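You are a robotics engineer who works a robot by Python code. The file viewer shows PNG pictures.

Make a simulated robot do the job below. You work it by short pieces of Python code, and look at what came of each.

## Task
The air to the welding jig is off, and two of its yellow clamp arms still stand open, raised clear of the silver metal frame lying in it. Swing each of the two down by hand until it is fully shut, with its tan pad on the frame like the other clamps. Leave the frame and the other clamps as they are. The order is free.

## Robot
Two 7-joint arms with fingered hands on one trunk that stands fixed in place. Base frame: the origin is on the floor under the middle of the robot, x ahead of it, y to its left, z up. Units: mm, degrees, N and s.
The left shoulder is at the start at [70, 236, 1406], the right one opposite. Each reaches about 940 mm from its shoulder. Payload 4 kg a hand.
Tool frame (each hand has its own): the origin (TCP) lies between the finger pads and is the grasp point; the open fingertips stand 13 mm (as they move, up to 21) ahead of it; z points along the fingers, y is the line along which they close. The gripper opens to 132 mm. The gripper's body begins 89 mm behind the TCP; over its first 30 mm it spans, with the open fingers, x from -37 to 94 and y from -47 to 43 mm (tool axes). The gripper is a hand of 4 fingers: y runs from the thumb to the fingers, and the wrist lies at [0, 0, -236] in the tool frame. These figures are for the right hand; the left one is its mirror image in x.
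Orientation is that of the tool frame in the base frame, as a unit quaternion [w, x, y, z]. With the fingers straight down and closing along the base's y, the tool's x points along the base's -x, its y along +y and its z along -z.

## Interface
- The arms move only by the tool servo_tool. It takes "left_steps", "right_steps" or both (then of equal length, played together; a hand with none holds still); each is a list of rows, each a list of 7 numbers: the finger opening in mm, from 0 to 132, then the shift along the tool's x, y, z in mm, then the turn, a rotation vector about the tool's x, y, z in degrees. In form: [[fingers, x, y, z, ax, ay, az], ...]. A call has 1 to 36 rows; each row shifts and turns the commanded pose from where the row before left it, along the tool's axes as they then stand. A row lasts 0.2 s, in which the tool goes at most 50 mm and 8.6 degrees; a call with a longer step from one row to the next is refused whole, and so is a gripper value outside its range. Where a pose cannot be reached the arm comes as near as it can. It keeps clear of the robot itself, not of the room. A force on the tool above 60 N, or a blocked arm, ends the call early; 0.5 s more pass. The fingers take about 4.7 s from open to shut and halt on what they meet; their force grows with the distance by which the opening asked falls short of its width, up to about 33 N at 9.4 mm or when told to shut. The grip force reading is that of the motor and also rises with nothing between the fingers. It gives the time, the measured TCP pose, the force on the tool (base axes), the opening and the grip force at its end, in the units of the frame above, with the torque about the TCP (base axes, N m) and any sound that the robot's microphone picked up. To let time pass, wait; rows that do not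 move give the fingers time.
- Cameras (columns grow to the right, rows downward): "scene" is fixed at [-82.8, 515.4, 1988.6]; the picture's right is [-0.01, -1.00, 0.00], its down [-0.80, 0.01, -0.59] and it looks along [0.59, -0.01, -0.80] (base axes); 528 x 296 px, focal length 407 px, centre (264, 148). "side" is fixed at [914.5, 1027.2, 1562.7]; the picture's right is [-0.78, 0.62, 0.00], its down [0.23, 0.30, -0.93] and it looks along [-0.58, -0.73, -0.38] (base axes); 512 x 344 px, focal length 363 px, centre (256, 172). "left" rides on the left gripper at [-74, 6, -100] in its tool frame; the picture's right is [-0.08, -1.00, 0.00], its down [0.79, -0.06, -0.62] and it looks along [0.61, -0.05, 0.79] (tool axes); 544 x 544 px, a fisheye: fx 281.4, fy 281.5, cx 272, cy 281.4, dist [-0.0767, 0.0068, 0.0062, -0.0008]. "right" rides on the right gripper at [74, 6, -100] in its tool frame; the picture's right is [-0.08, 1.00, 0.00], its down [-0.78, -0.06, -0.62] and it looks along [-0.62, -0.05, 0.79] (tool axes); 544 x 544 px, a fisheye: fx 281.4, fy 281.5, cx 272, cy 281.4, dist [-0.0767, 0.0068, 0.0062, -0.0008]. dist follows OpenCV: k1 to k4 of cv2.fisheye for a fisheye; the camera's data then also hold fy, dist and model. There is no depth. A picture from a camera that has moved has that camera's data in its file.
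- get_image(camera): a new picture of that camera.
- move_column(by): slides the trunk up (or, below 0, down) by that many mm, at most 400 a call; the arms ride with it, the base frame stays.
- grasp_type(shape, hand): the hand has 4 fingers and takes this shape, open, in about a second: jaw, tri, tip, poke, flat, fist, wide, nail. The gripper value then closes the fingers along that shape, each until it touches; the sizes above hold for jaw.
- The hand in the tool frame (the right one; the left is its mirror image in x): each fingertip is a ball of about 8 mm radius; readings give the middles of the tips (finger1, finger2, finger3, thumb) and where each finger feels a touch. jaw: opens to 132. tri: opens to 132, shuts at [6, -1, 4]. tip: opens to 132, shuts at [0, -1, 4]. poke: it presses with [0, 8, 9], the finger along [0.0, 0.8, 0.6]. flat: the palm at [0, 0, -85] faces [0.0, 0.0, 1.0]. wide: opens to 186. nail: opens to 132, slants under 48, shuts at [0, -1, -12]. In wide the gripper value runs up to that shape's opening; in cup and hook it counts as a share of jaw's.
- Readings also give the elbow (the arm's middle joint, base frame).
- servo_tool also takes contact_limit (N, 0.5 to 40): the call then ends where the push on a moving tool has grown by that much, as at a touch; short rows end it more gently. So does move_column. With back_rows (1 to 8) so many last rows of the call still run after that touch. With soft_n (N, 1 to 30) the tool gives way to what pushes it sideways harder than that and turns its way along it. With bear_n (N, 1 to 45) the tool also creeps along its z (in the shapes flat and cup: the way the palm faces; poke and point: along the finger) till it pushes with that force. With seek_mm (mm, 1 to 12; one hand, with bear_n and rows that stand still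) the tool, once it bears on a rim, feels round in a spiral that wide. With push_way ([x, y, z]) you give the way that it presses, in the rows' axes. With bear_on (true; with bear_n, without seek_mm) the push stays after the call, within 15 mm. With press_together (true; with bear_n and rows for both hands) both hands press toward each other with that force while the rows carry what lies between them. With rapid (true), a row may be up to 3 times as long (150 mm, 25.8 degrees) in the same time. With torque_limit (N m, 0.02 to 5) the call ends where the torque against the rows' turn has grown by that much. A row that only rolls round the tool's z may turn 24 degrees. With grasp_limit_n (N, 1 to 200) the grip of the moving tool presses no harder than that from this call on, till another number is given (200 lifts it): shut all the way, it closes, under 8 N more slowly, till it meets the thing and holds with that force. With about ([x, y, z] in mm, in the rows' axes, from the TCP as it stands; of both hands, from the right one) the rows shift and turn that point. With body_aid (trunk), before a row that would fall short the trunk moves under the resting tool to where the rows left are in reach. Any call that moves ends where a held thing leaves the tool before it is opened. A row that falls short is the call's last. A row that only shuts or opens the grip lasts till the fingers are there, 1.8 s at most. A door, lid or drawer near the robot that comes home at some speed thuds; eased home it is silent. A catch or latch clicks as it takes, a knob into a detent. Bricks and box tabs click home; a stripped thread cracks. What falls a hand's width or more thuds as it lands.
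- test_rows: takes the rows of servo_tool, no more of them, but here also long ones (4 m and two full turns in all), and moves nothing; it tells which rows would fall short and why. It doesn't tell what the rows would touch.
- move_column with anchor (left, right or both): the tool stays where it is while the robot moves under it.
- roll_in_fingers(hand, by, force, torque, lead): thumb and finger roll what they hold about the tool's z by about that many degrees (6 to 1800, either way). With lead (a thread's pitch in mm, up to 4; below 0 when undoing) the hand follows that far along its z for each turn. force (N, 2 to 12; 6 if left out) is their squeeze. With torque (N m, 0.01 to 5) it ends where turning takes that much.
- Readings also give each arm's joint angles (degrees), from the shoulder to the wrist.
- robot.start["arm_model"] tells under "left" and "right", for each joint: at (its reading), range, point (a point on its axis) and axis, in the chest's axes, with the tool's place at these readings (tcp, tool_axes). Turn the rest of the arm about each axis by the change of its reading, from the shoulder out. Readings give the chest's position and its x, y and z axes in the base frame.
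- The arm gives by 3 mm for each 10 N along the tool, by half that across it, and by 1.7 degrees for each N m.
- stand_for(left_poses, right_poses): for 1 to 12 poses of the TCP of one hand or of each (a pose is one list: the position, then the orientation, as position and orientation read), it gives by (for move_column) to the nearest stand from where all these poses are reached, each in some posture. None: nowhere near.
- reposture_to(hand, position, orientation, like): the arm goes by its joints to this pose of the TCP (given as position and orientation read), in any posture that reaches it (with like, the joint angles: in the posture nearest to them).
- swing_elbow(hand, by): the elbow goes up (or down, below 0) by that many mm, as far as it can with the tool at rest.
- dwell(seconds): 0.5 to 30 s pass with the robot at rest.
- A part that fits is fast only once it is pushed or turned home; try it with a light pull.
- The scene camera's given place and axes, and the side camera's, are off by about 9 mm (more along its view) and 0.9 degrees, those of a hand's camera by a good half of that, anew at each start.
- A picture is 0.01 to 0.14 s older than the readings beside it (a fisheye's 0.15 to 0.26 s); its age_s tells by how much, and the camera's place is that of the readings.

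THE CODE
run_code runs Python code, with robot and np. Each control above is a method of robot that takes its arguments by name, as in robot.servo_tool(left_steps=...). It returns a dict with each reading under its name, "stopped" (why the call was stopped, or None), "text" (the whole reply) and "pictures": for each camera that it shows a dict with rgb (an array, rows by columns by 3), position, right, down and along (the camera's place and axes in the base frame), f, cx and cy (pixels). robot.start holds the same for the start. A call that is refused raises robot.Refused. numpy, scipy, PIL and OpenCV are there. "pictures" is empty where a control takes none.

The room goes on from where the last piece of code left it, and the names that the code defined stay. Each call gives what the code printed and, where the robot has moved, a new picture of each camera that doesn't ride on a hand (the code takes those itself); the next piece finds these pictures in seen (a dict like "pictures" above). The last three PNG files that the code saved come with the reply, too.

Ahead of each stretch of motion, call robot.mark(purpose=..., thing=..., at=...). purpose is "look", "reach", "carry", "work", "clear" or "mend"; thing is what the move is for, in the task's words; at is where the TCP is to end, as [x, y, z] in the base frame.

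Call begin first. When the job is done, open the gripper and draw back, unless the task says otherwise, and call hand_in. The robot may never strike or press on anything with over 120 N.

Request:
begin()

```text
The code runs in /workdir/runs/start0.
clock: 0.0
left_position: [394.9, 543.3, 1472.8]
left_orientation: [-0.002, 0.0, 1.0, -0.001]
left_ft_force: [0.3, 0.0, 0.4]
left_moment: [-0.01, -0.03, 0.0]
left_gripper_width: 131.8
left_gripper_force: 0.0
left_shape: jaw
left_fingertips: [[-22.2, 73.6, 4.9], [-0.8, 73.9, 5.0], [23.5, 73.2, 5.3], [-1.1, -75.1, 4.6]]
left_joint angles: [157.5, 5.9, 110.1, 78.6, 83.8, 70.7, -75.3]
left_elbow: [210.4, 300.0, 1714.0]
right_position: [404.0, 73.8, 1448.8]
right_orientation: [-0.001, 0.0, 1.0, 0.001]
right_ft_force: [-0.1, 1.0, 1.0]
right_moment: [0.0, 0.0, 0.01]
right_gripper_width: 131.9
right_gripper_force: 0.1
right_shape: jaw
right_fingertips: [[23.3, 74.2, 5.4], [-0.3, 73.9, 5.0], [-24.1, 74.0, 4.9], [0.3, -75.3, 4.9]]
right_joint angles: [159.3, -3.9, -115.1, 86.0, -64.0, 70.9, 91.0]
right_elbow: [203.6, -184.3, 1724.0]
trunk travel left (down, up): [-885.0, 55.0]
chest position: [2.3, 2.5, 1405.6]
chest axes: [[1.0, 0.0, -0.0025], [0.0, 1.0, -0.0017], [0.0025, 0.0017, 1.0]]
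at 0 s; pictures: scene, side
```

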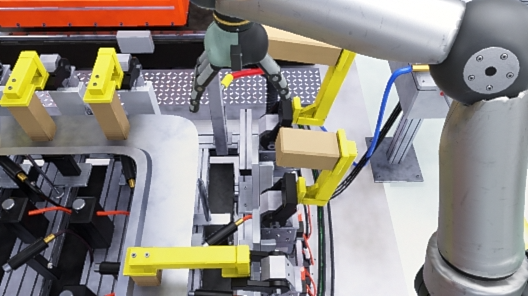

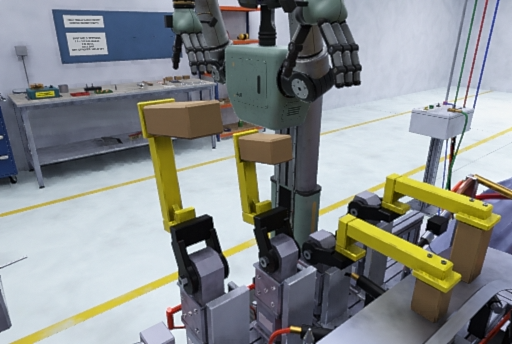

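```python
from PIL import Image
import json
print(robot.start.keys())
P={}
for c in ['scene','side','left','right']:
    r=robot.get_image(camera=c)
    p=r['pictures'][c]; P[c]=p
    print(c,{k:(v if k!='rgb' else v.shape) for k,v in p.items()})
def sv(p,name,s=3,box=None):
    im=Image.fromarray(p['rgb'])
    if box: im=im.crop(box)
    im.resize((int(im.width*s),int(im.height*s)),Image.LANCZOS).save(name)
sv(P['scene'],'scene0.png');sv(P['side'],'side0.png');sv(P['left'],'left0.png',2);sv(P['right'],'right0.png',2)
print(robot.start['arm_model'])
```

```text
dict_keys(['stopped', 'text', 'clock', 'left_position', 'left_orientation', 'left_ft_force', 'left_moment', 'left_gripper_width', 'left_gripper_force', 'left_shape', 'left_fingertips', 'left_joint angles', 'left_elbow', 'right_position', 'right_orientation', 'right_ft_force', 'right_moment', 'right_gripper_width', 'right_gripper_force', 'right_shape', 'right_fingertips', 'right_joint angles', 'right_elbow', 'trunk travel left (down, up)', 'chest position', 'chest axes', 'pictures', 'arm_model'])
scene {'position': array([ -82.8,  515.4, 1988.6]), 'right': array([-0.0148, -0.9999,  0.    ]), 'down': array([-0.8041,  0.0119, -0.5944]), 'along': array([ 0.5943, -0.0088, -0.8042]), 'f': 406.6, 'cx': 264.0, 'cy': 148.0, 'age_s': 0.064, 'rgb': (296, 528, 3)}
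side {'position': array([ 914.5, 1027.2, 1562.7]), 'right': array([-0.7833,  0.6217,  0.    ]), 'down': array([ 0.2342,  0.2951, -0.9263]), 'along': array([-0.5759, -0.7256, -0.3767]), 'f': 363.0, 'cx': 256.0, 'cy': 172.0, 'age_s': 0.077, 'rgb': (344, 512, 3)}
left {'position': array([ 467.7,  550.8, 1574.8]), 'right': array([ 0.0768, -0.9971,  0.0018]), 'down': array([-0.7842, -0.0593,  0.6178]), 'along': array([-0.6159, -0.0488, -0.7864]), 'f': 281.4, 'cx': 272.0, 'cy': 281.4, 'fy': 281.5, 'dist': array([-0.0767,  0.0068,  0.0062, -0.0008]), 'model': 'fisheye', 'age_s': 0.239, 'rgb': (544, 544, 3)}
right {'position': array([ 330. ,   80.5, 1551.5]), 'right': array([ 7.650e-02,  9.971e-01, -8.000e-04]), 'down': array([ 0.7855, -0.0598,  0.6159]), 'along': array([ 0.6141, -0.0478, -0.7878]), 'f': 281.4, 'cx': 272.0, 'cy': 281.4, 'fy': 281.5, 'dist': array([-0.0767,  0.0068,  0.0062, -0.0008]), 'model': 'fisheye', 'age_s': 0.185, 'rgb': (544, 544, 3)}
{'left': {'at': [157.5, 5.92, 110.09, 78.57, 83.79, 70.75, -75.35], 'range': [[-66.0, 170.0], [-23.0, 147.0], [-147.0, 147.0], [2.0, 144.0], [-84.0, 84.0], [-115.0, 115.0], [-172.0, 172.0]], 'point': [[66.4, 159.8, 0.7], [66.4, 233.1, 0.9], [105.8, 243.7, 96.7], [206.7, 297.7, 313.6], [314.7, 557.3, 334.3], [386.5, 538.6, 308.7], [386.7, 538.7, 253.7]], 'axis': [[0.0, -1.0, -0.0017], [-0.9248, -0.0007, 0.3804], [-0.3783, -0.1016, -0.9201], [-0.882, 0.3411, 0.325], [-0.3152, 0.0857, -0.9452], [0.2528, 0.9675, 0.0034], [-0.0041, -0.0025, 1.0]], 'slides': [False, False, False, False, False, False, False], 'tcp': [387.5, 539.2, 72.3], 'tool_axes': [[-1.0, -0.0001, -0.0041], [-0.0001, 1.0, 0.0025], [0.0041, 0.0025, -1.0]]}, 'right': {'at': [159.27, -3.89, -115.12, 86.01, -64.01, 70.88, 90.97], 'range': [[-66.0, 170.0], [-23.0, 147.0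], [-147.0, 147.0], [2.0, 144.0], [-84.0, 84.0], [-115.0, 115.0], [-172.0, 172.0]], 'point': [[66.4, -164.7, 0.2], [66.4, -238.0, 0.0], [103.0, -231.1, 97.4], [200.1, -186.6, 318.1], [322.1, 67.4, 308.7], [396.3, 68.7, 283.3], [396.6, 68.8, 228.3]], 'axis': [[0.0, -1.0, -0.0017], [0.9362, 0.0006, -0.3515], [0.3507, 0.0661, 0.9341], [-0.8578, 0.423, 0.2921], [0.3237, 0.0031, 0.9461], [-0.017, 0.9999, 0.0026], [0.0041, 0.0026, -1.0]], 'slides': [False, False, False, False, False, False, False], 'tcp': [397.3, 69.3, 46.9], 'tool_axes': [[-1.0, -0.0001, -0.0041], [-0.0001, 1.0, 0.0026], [0.0041, 0.0026, -1.0]]}}
at 0 s; pictures: side0.png, left0.png, right0.png
```

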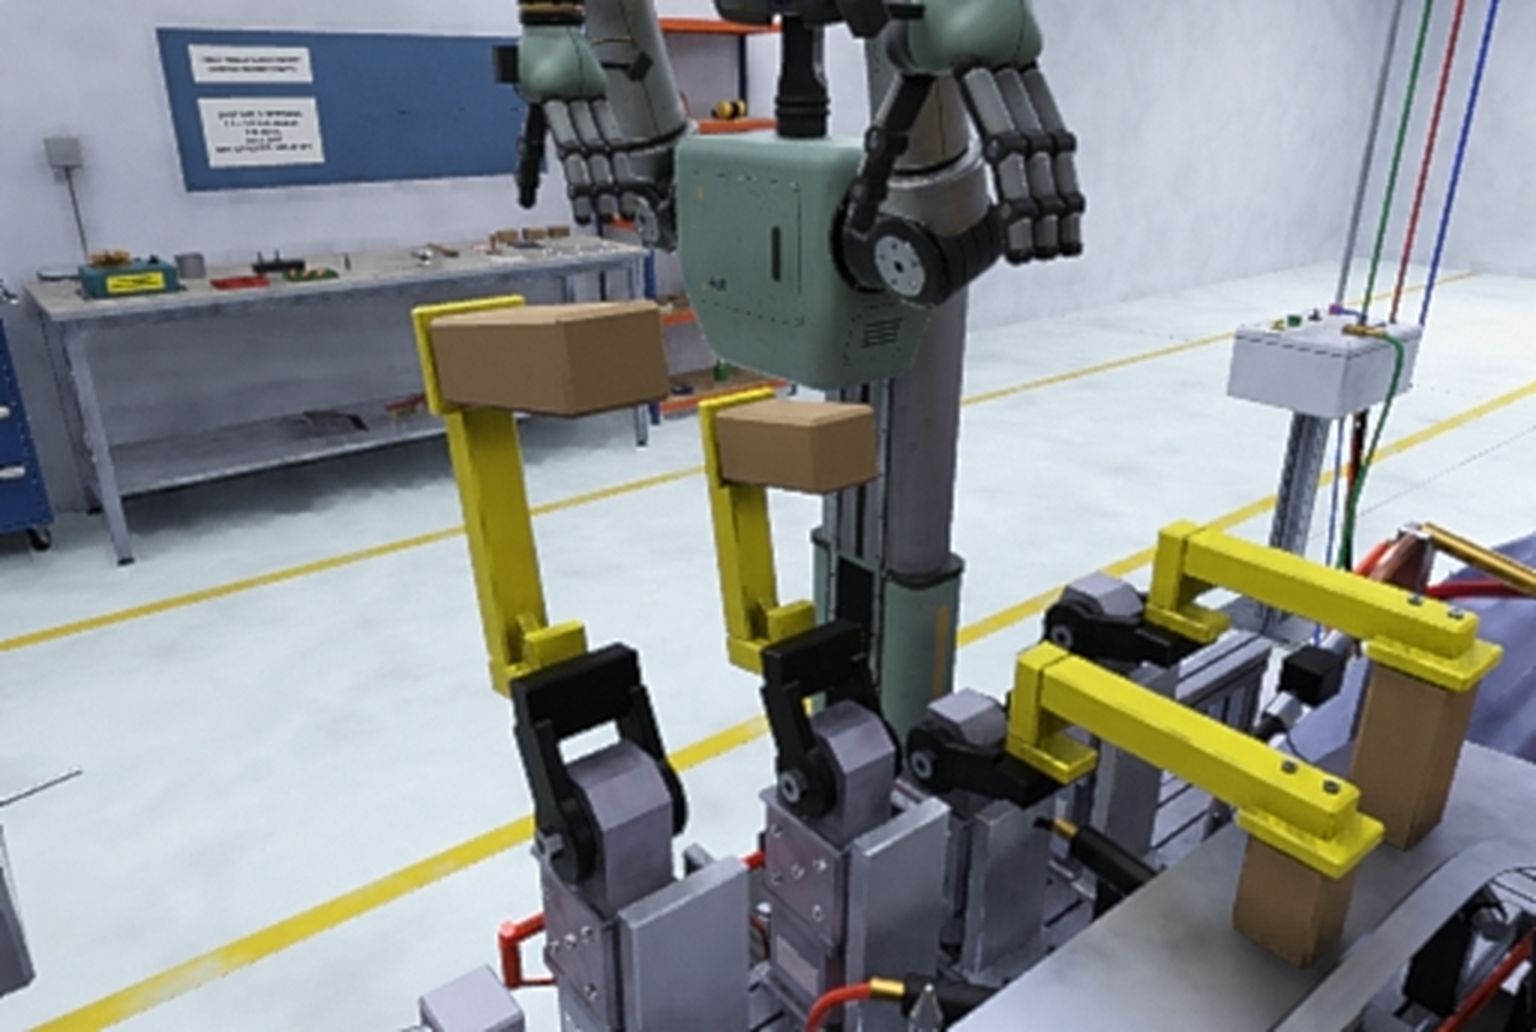

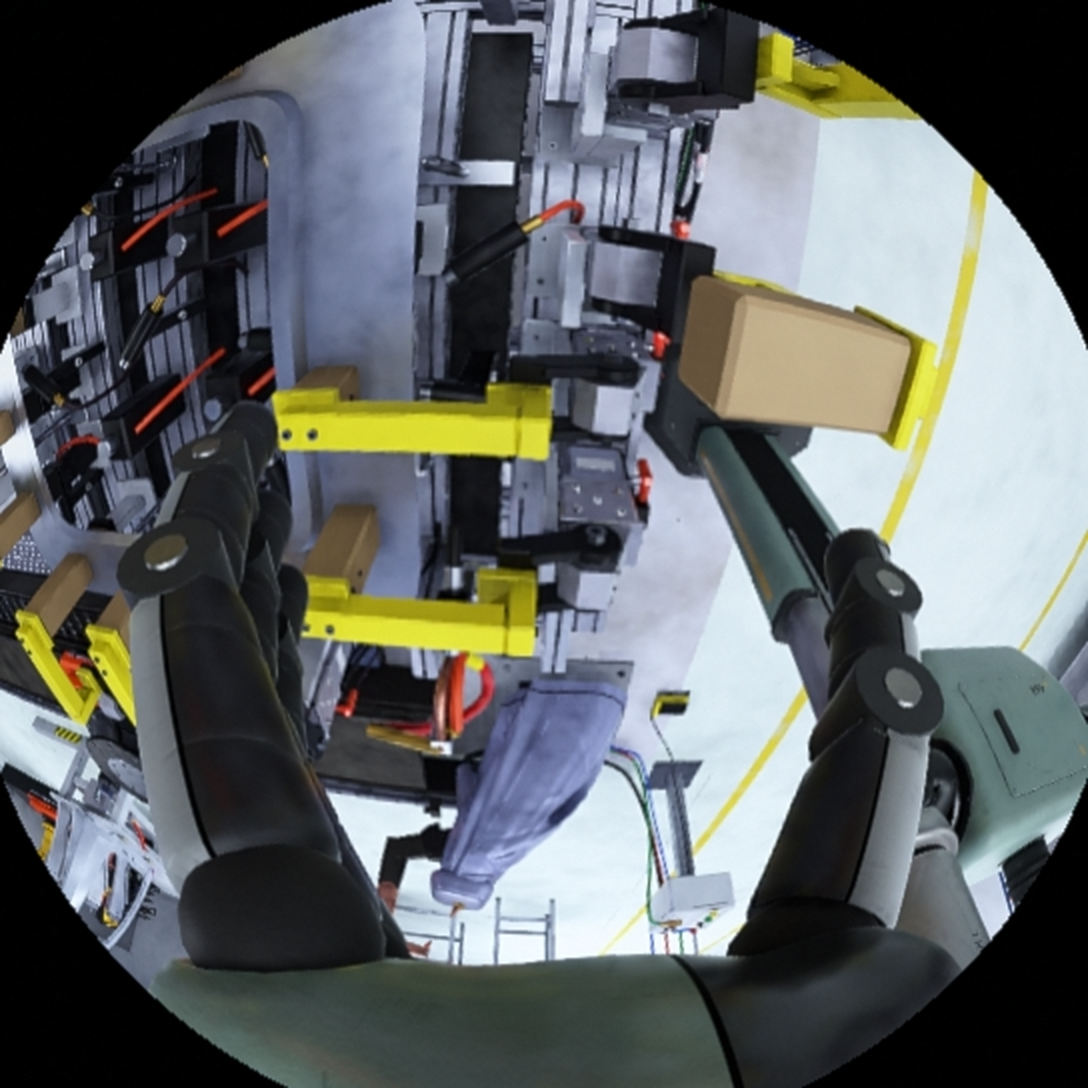

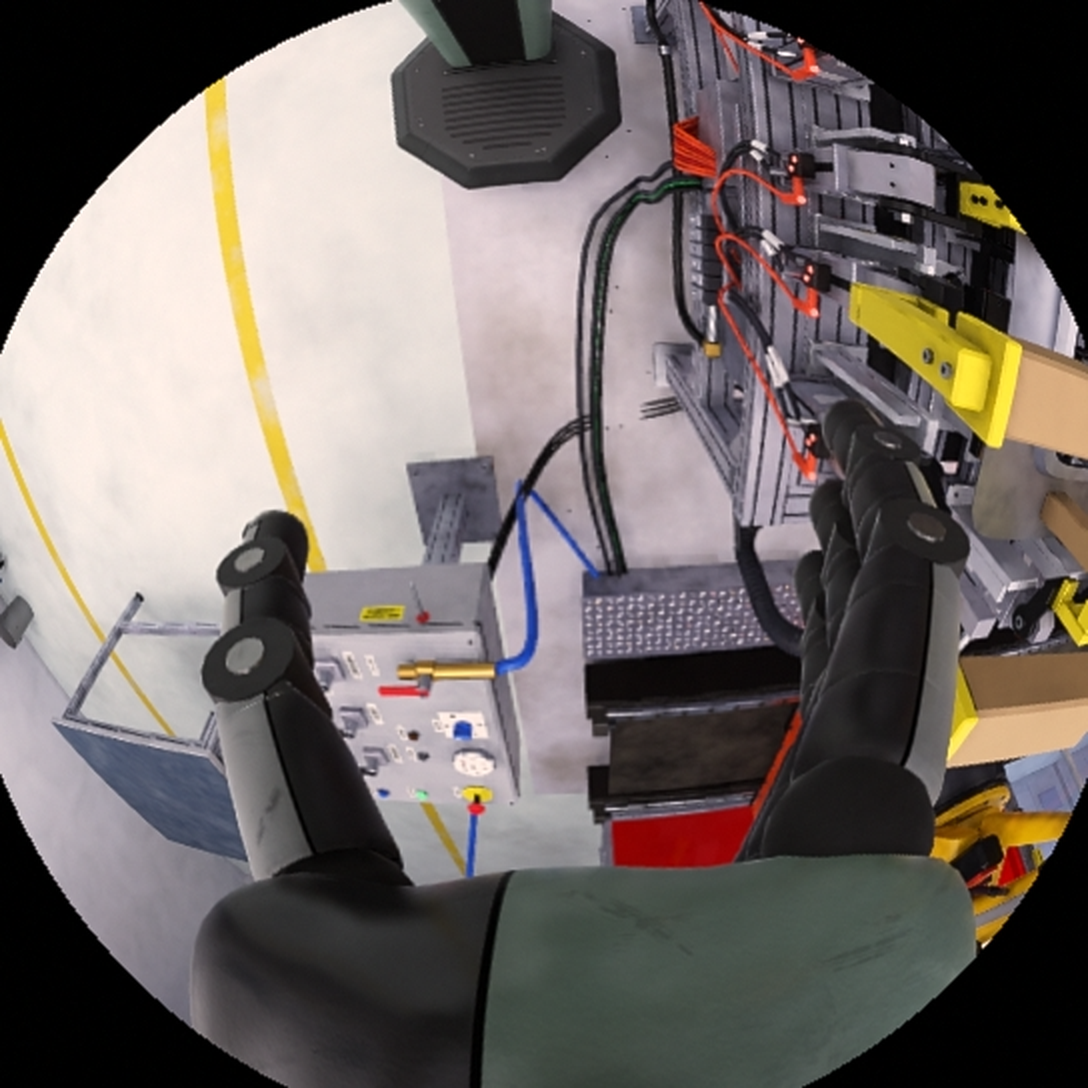

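View /workdir/runs/start0/scene0.png

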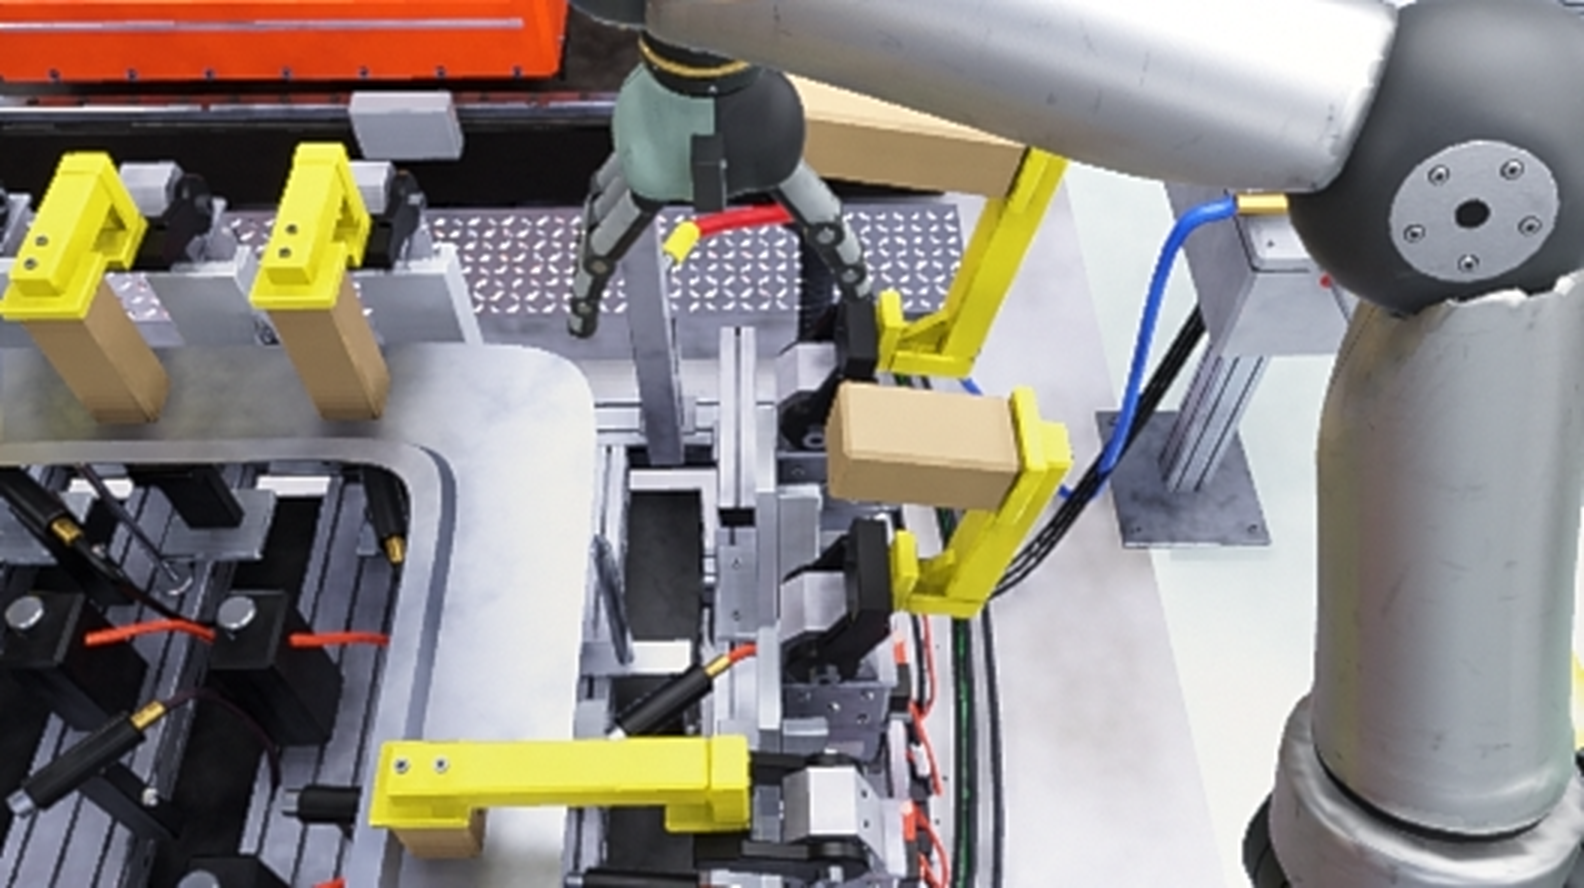

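```python
import cv2
from PIL import ImageDraw
from scipy.spatial.transform import Rotation as Rot
from scipy.optimize import least_squares
def Rc(p): 
    M=np.array([p['right'],p['down'],p['along']],float).T
    u,s,vt=np.linalg.svd(M); return u@vt
def proj(p,X):
    X=np.atleast_2d(np.array(X,float)); c=(X-p['position'])@Rc(p)
    if p.get('model')=='fisheye':
        r=np.hypot(c[:,0],c[:,1]); th=np.arctan2(r,c[:,2]); k=p['dist']
        td=th*(1+k[0]*th**2+k[1]*th**4+k[2]*th**6+k[3]*th**8)
        o=np.c_[p['cx']+p['f']*td*c[:,0]/r,p['cy']+p['fy']*td*c[:,1]/r]
    else: o=np.c_[p['cx']+p['f']*c[:,0]/c[:,2],p['cy']+p['f']*c[:,1]/c[:,2]]
    return o
def ray(p,uv):
    x=(uv[0]-p['cx'])/p['f'];y=(uv[1]-p['cy'])/p.get('fy',p['f'])
    if p.get('model')=='fisheye':
        td=np.hypot(x,y);k=p['dist'];th=td
        for i in range(30): th=td/(1+k[0]*th**2+k[1]*th**4+k[2]*th**6+k[3]*th**8)
        d=np.array([np.sin(th)*x/td,np.sin(th)*y/td,np.cos(th)])
    else: d=np.array([x,y,1]);d/=np.linalg.norm(d)
    return Rc(p)@d
def tri(obs):
    A=np.zeros((3,3));b=np.zeros(3)
    for p,uv in obs:
        d=ray(p,uv);M=np.eye(3)-np.outer(d,d);A+=M;b+=M@p['position']
    X=np.linalg.solve(A,b)
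    return X.round(1),[ (proj(p,X)[0]-uv).round(1) for p,uv in obs]
def zoom(p,box,name,s=None,step=10,pts=None,lines=None):
    im=Image.fromarray(p['rgb']).crop(box)
    s=s or int(1200/max(im.width,im.height))
    im=im.resize((im.width*s,im.height*s),Image.BICUBIC);d=ImageDraw.Draw(im)
    for x in range((box[0]//step+1)*step,box[2],step):
        X=(x-box[0])*s;d.line([X,0,X,8],fill='red');d.text((X+2,8),str(x),fill='red')
        for y in range((box[1]//step+1)*step,box[3],step):
            Y=(y-box[1])*s;d.line([X-2,Y,X+2,Y],fill='cyan');d.line([X,Y-2,X,Y+2],fill='cyan')
    for y in range((box[1]//step+1)*step,box[3],step):
        Y=(y-box[1])*s;d.line([0,Y,8,Y],fill='red');d.text((10,Y-4),str(y),fill='red')
    if pts is not None:
        for u,v in proj(p,pts):
            X=(u-box[0])*s;Y=(v-box[1])*s;d.ellipse([X-3,Y-3,X+3,Y+3],outline='magenta')
    if lines is not None:
        for a,b in lines:
            q=proj(p,np.linspace(a,b,8));q=(q-box[:2])*s;d.line([tuple(x) for x in q],fill='magenta')
    im.save(name)
zoom(P['side'],(125,85,325,305),'a.png')
zoom(P['scene'],(240,20,380,240),'b.png',s=6)
zoom(P['side'],(290,160,512,335),'c.png')
```

```text
at 0 s; pictures: a.png, b.png, c.png
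```

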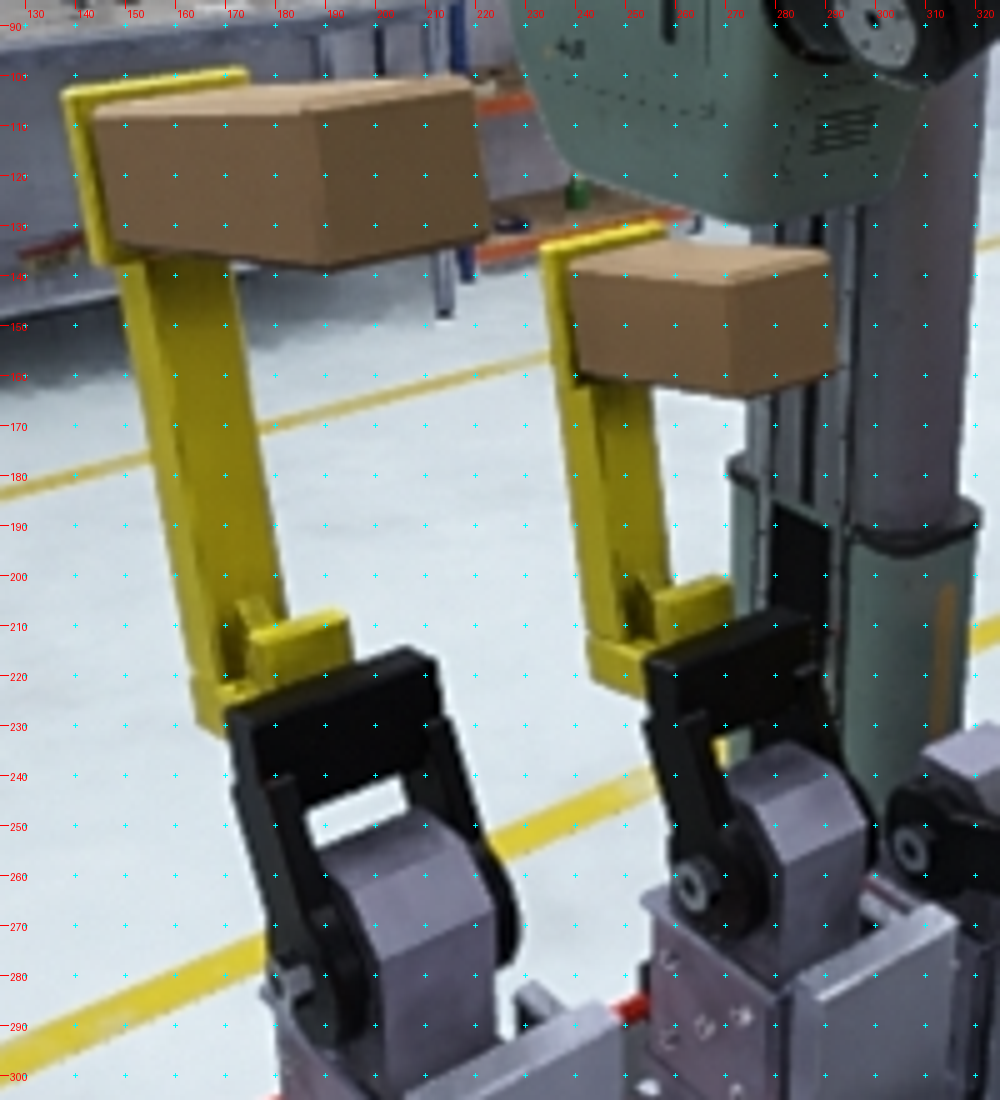

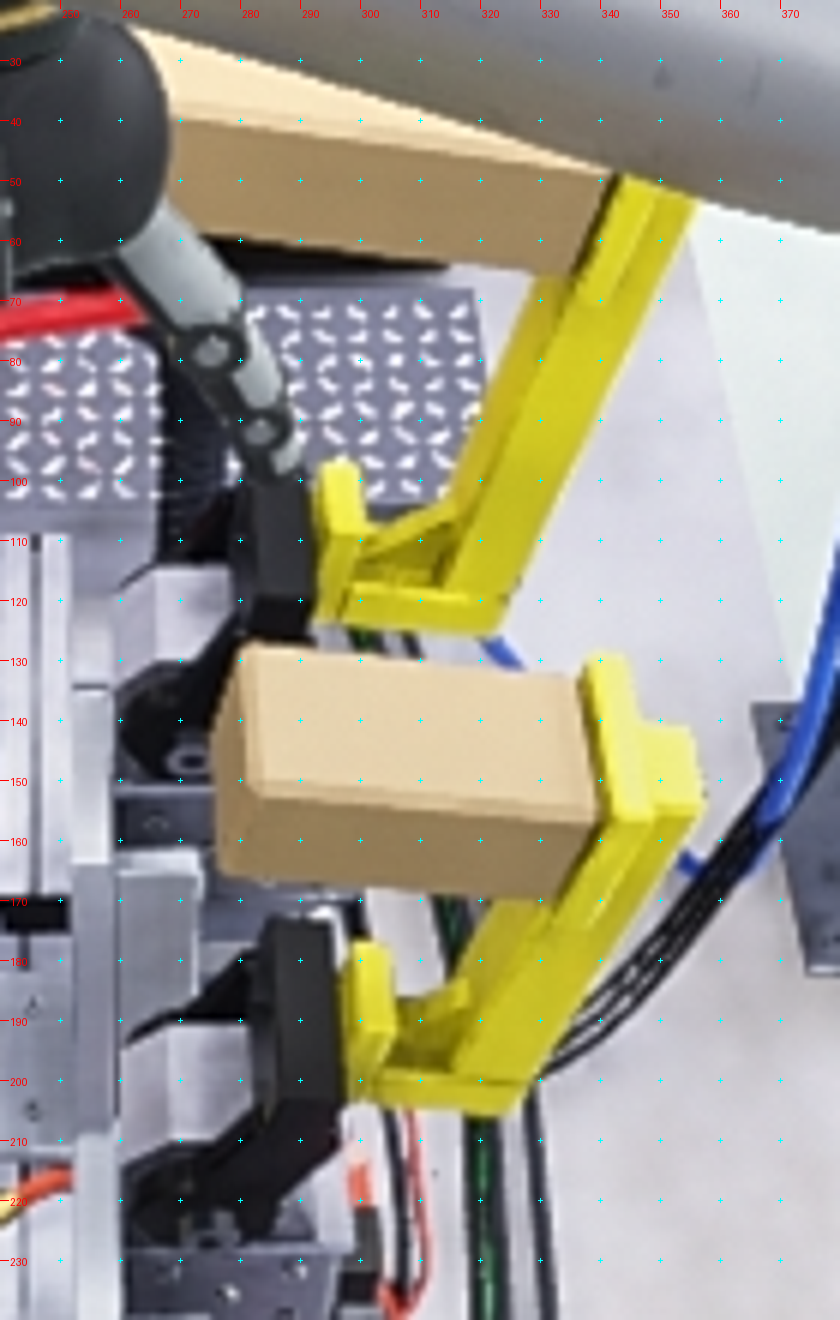

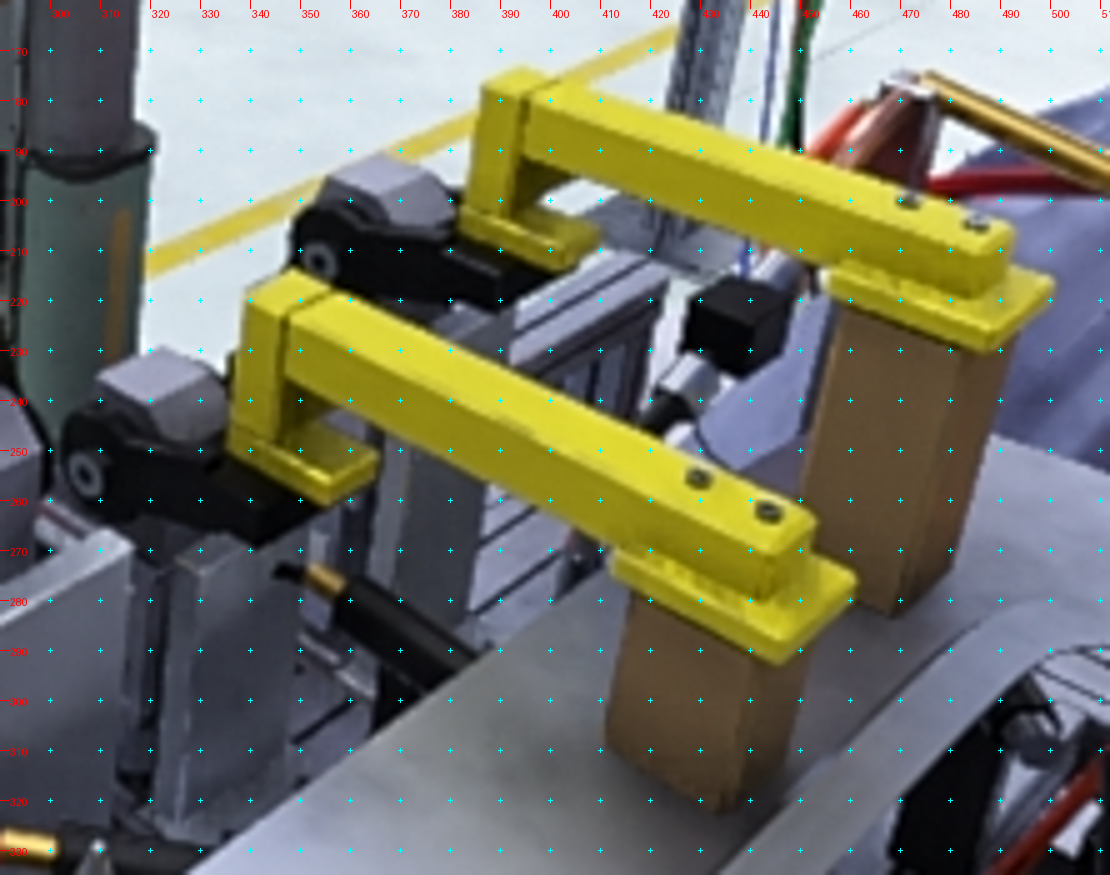

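```python
zoom(P['left'],(270,0,490,240),'a.png',s=5)
zoom(P['right'],(400,60,544,400),'b.png',s=4)
zoom(P['scene'],(110,190,320,296),'c.png',s=6)
```

```text
at 0 s; pictures: a.png, b.png, c.png
```

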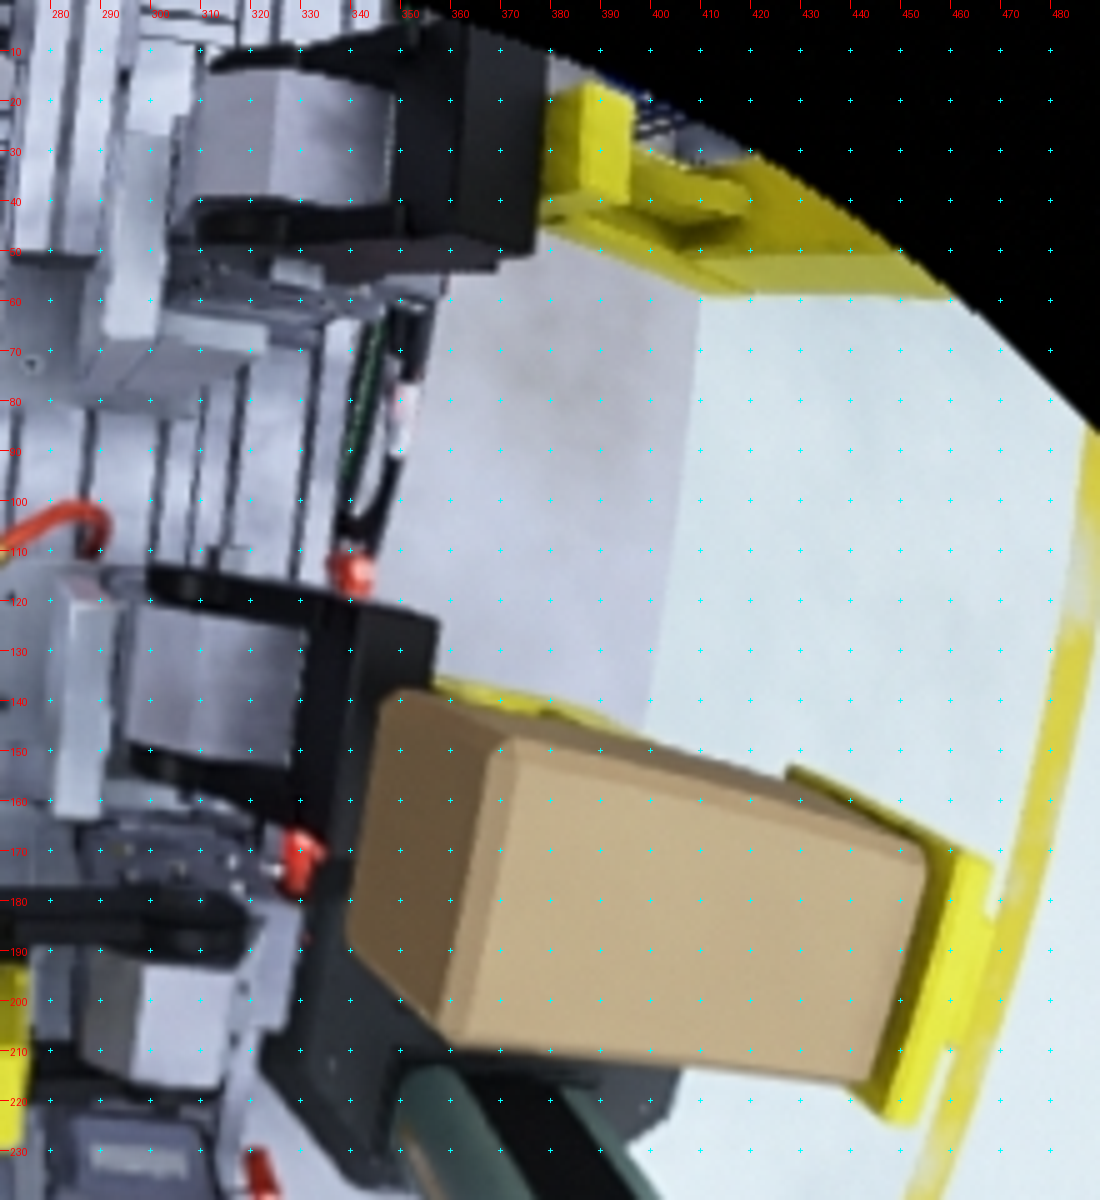

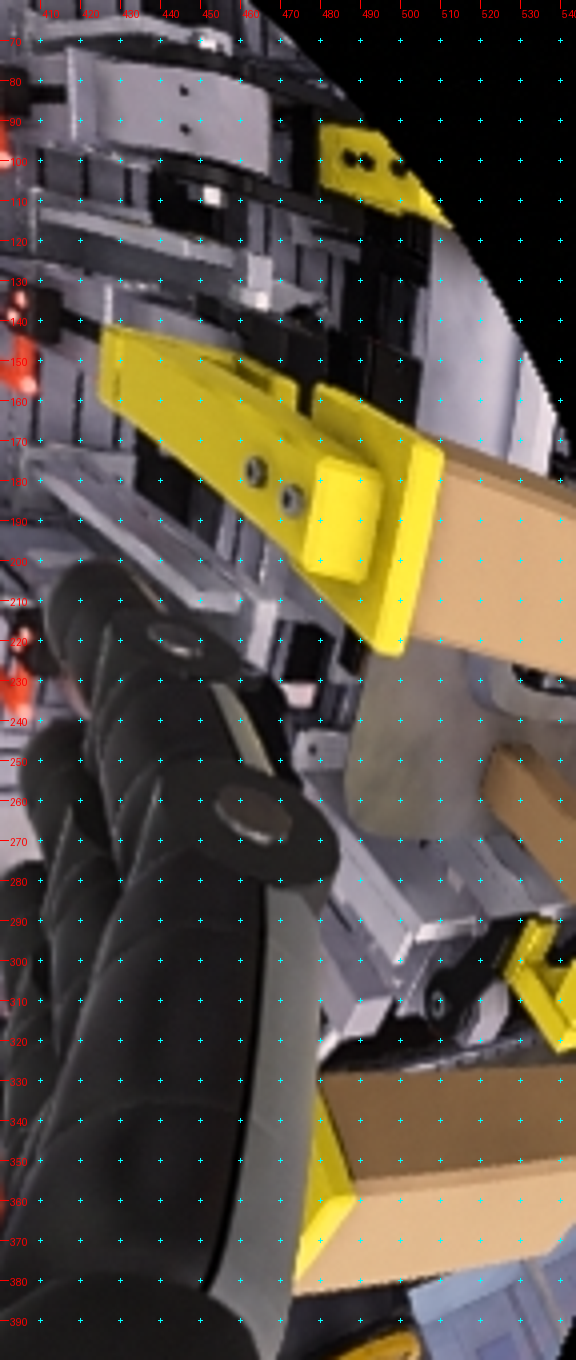

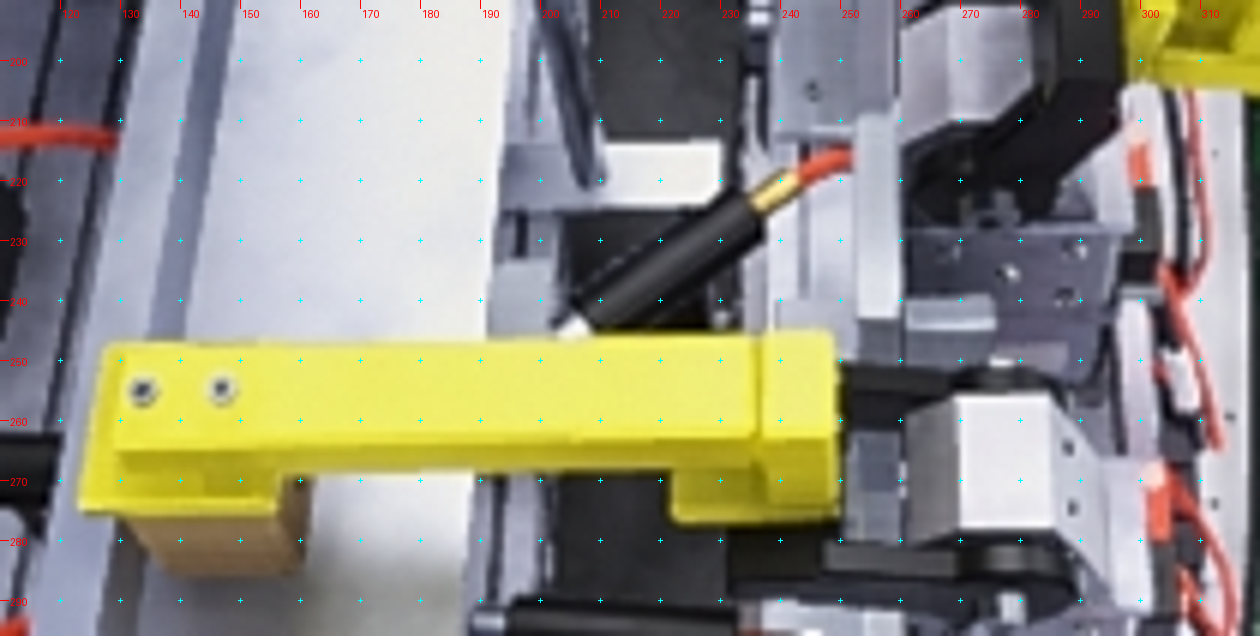

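```python
zoom(P['left'],(125,160,335,340),'a.png',s=6)
zoom(P['right'],(414,120,544,240),'b.png',s=9)
zoom(P['side'],(160,0,380,100),'c.png',s=6,pts=[np.array(robot.start[h+'_position'])+np.array(t)*[-1,1,-1] for h in['left','right'] for t in robot.start[h+'_fingertips']])
```

```text
at 0 s; pictures: a.png, b.png, c.png
```

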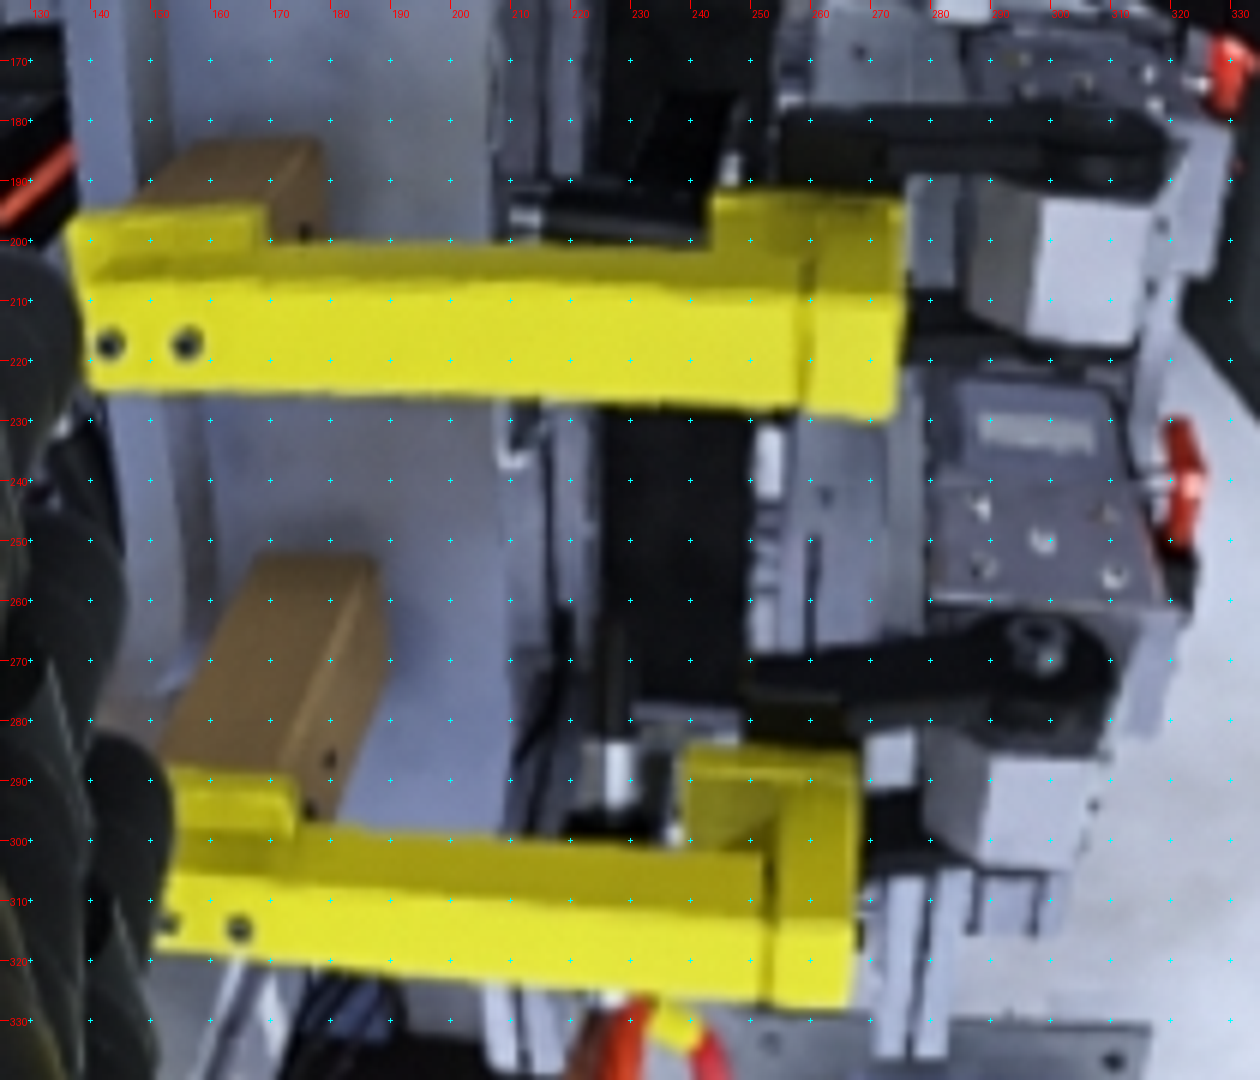

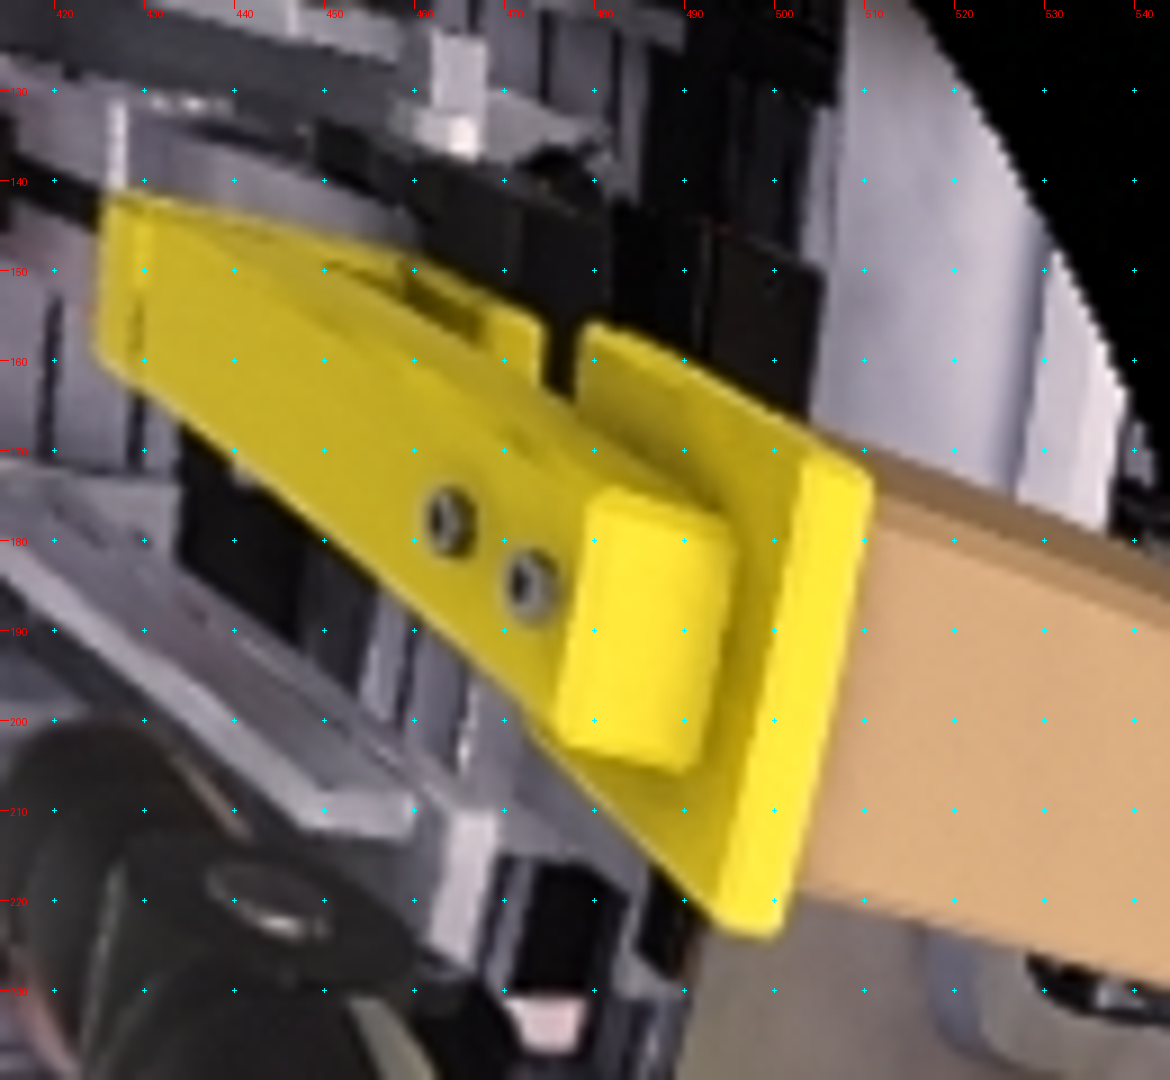

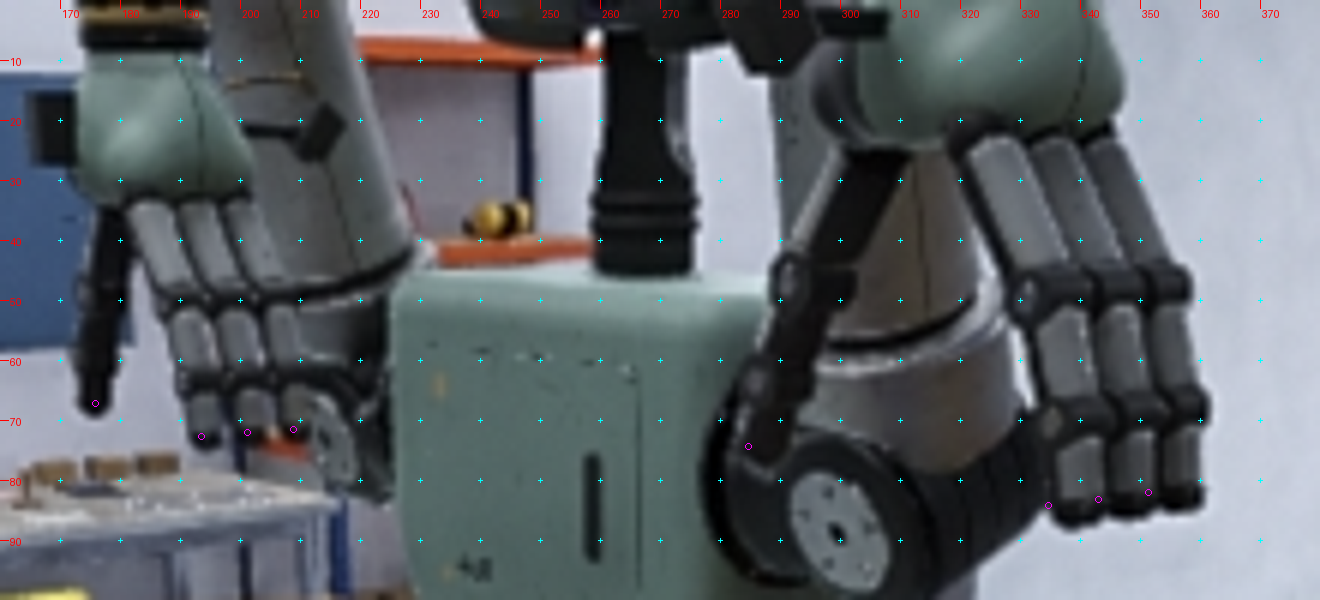

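```python
def Rq(q): return Rot.from_quat([q[1],q[2],q[3],q[0]]).as_matrix()
def qR(R):
    q=Rot.from_matrix(R).as_quat(); return [q[3],q[0],q[1],q[2]]
S=robot.start
def tips(r,h): return np.array(r[h+'_position'])+np.array(r[h+'_fingertips'])@Rq(r[h+'_orientation']).T
tl=tips(S,'left');tr=tips(S,'right')
known=[('side',tr[3],(175.7,66.7)),('side',tr[2],(194,72.5)),('side',tr[1],(202.5,71.5)),('side',tl[3],(286.5,74.5)),('side',tl[0],(339.5,84.3)),('side',tl[1],(348.5,83)),('side',tl[2],(357,82))]
F={
'Cs1':dict(scene=(133.7,255),side=(443.5,262.3),left=(143.3,217.3)),
'Cs2':dict(scene=(146.8,254.6),side=(429.7,255.3),left=(156.2,217.2)),
'Ds1':dict(side=(485.7,204.3),left=(152.8,313.7)),
'Ds2':dict(side=(471.8,200),left=(164.8,314.7)),
'Cr+':dict(scene=(248.7,245.3),side=(338.8,217.8),left=(275.3,209.5)),
'Cr-':dict(scene=(249.5,263),side=(349,213.7),left=(274,230)),
'Dr+':dict(side=(386.3,176.8),left=(268,313.3)),
'Dr-':dict(side=(394.5,173.3),left=(266.5,328)),
'Ap++':dict(scene=(337.5,129),side=(235,135),left=(462,170.5),right=(500.5,224)),
'Ap-+':dict(scene=(342,157),side=(257.5,130.5),left=(447.5,224.5),right=(511,172.5)),
'Ap+-':dict(scene=(344,129),left=(468.5,173),right=(494,223),side=(233,134.5)),
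'Ap--':dict(scene=(348.5,157),left=(452.5,225),right=(503.5,170)),
'Apad t+':dict(scene=(280,127),left=(370,148),side=(271,139)),
'Apad t-':dict(scene=(282,151.5),left=(359,208.5),side=(290.5,136)),
'Apad b-':dict(scene=(276,165),left=(339,189),side=(292.5,159)),
'Apad b+':dict(left=(346,138),side=(274,164.5)),
'Ar-':dict(scene=(324,206),right=(426,141)),
'Ar+':dict(right=(424.5,160),side=(243,221)),
'Atip-':dict(scene=(357.5,155),right=(479.5,174)),
'Atip+':dict(scene=(355,141),right=(476,202.5)),
'Bp-+':dict(side=(174.5,99.5),right=(489,357)),
'Bb++':dict(scene=(293.5,97),side=(175.5,212.5),left=(386.5,16)),
'Bb-+':dict(scene=(294.5,108),side=(194,207.5),left=(386,41)),
'Ab++':dict(scene=(299,177),side=(257.5,204.5)),
'Dhub+':dict(side=(353.5,212),left=(298,265)),
'Chead++':dict(scene=(269,255.5),left=(298,192.5),side=(320,238.5)),
'Chead+-':dict(scene=(285,255.5),left=(317,193.5),side=(309.5,233.5)),
'Chead--':dict(scene=(285.5,278),left=(314.5,217.5),side=(322,229)),
}
zoom(P['scene'],(175,20,305,125),'a.png',s=9,pts=tl)
def BA(P,F,known,sig=1.0):
    cams=list(P);names=list(F)
    X0=np.array([tri([(P[c],uv) for c,uv in F[n].items()])[0] for n in names])
    def mk(x):
        Q={}
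        for i,c in enumerate(cams):
            q=dict(P[c]);d=x[6*i:6*i+6];R=Rot.from_rotvec(np.radians(d[3:])).as_matrix()
            q['position']=P[c]['position']+d[:3]
            for k in['right','down','along']:q[k]=R@P[c][k]
            Q[c]=q
        return Q
    def res(x):
        Q=mk(x);X=x[6*len(cams):].reshape(-1,3);r=[]
        for i,c in enumerate(cams):
            s=1 if c in('scene','side') else .55
            r+=list(x[6*i:6*i+3]/(6*s))+list(x[6*i+3:6*i+6]/(.55*s))
        for n,Xi in zip(names,X):
            for c,uv in F[n].items(): r+=list((proj(Q[c],Xi)[0]-uv)/sig)
        for c,Xi,uv in known: r+=list((proj(Q[c],Xi)[0]-uv)/sig)
        return np.array(r)
    o=least_squares(res,np.r_[np.zeros(6*len(cams)),X0.ravel()],loss='soft_l1',f_scale=2)
    Q=mk(o.x);X=o.x[6*len(cams):].reshape(-1,3)
    print(o.x[:6*len(cams)].reshape(-1,6).round(2))
    for n,Xi in zip(names,X): print(n,Xi.round(1),[float(np.linalg.norm(proj(Q[c],Xi)[0]-uv).round(1)) for c,uv in F[n].items()])
    print([ (proj(Q[c],Xi)[0]-uv).round(1) for c,Xi,uv in known])
    return Q,dict(zip(names,X))
Q,X=BA(P,F,known,.8)
```

```text
[[  1.66  -1.41 -14.08  -0.34   0.23  -0.53]
 [ -4.07 -14.63  -2.64   0.05   0.1   -0.08]
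 [  0.5    3.28  -1.17   0.2   -0.13  -0.06]
 [  0.58  -4.25   0.75  -0.03   0.12  -0.11]]
Cs1 [ 256.9  780.1 1131.6] [0.4, 0.3, 0.1]
Cs2 [ 256.9  752.1 1132.4] [0.4, 0.2, 0.1]
Ds1 [  71.   770.1 1195.3] [0.2, 0.2]
Ds2 [  72.4  741.9 1195.6] [0.4, 0.4]
Cr+ [ 275.7  534.6 1127.5] [0.4, 0.8, 0.7]
Cr- [ 235.4  533.4 1125.8] [0.6, 0.7, 0.2]
Dr+ [  87.4  533.7 1186.2] [0.3, 0.2]
Dr- [  46.4  533.6 1186.5] [0.3, 0.2]
Ap++ [ 441.5  345.8 1323.4] [0.1, 0.5, 0.3, 0.2]
Ap-+ [ 372.5  344.7 1323.6] [1.1, 1.1, 0.9, 0.3]
Ap+- [ 441.3  333.4 1322.1] [0.6, 0.2, 0.1, 1.2]
Ap-- [ 372.5  332.7 1320.9] [0.2, 0.2, 0.2]
Apad t+ [ 437.5  467.  1339.3] [0.9, 0.5, 0.9]
Apad t- [ 376.8  464.9 1336.1] [0.4, 0.4, 0.5]
Apad b- [ 378.   474.5 1286.8] [0.5, 0.4, 0.6]
Apad b+ [ 436.7  476.2 1287.1] [0.4, 0.9]
Ar- [ 389.1  350.8 1089.9] [0.3, 0.2]
Ar+ [ 427.1  350.5 1090.8] [0.5, 0.6]
Atip- [ 389.1  308.6 1301.8] [0.6, 0.3]
Atip+ [ 424.8  308.9 1303.8] [0.1, 0.0]
Bp-+ [ 575.3  325.7 1416.6] [0.8, 0.5]
Bb++ [ 637.2  416.9 1213.4] [0.2, 1.1, 0.8]
Bb-+ [ 595.   415.6 1212. ] [1.7, 0.9, 1.9]
Ab++ [ 427.4  413.9 1163.9] [0.4, 0.4]
Dhub+ [ 123.4  471.2 1066.8] [0.2, 0.1]
Chead++ [ 282.8  488.8 1048.7] [0.6, 0.9, 0.7]
Chead+- [ 283.2  450.6 1045.3] [0.5, 1.0, 1.0]
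Chead-- [ 229.8  449.5 1041.3] [0.8, 0.9, 0.3]
[array([0.6, 0.2]), array([ 0.3, -0.1]), array([-0.4,  0.2]), array([ 1.2, -0.4]), array([-0. ,  0.1]), array([-0.7,  0.3]), array([-0.7,  0.1])]
at 0 s; pictures: a.png
```

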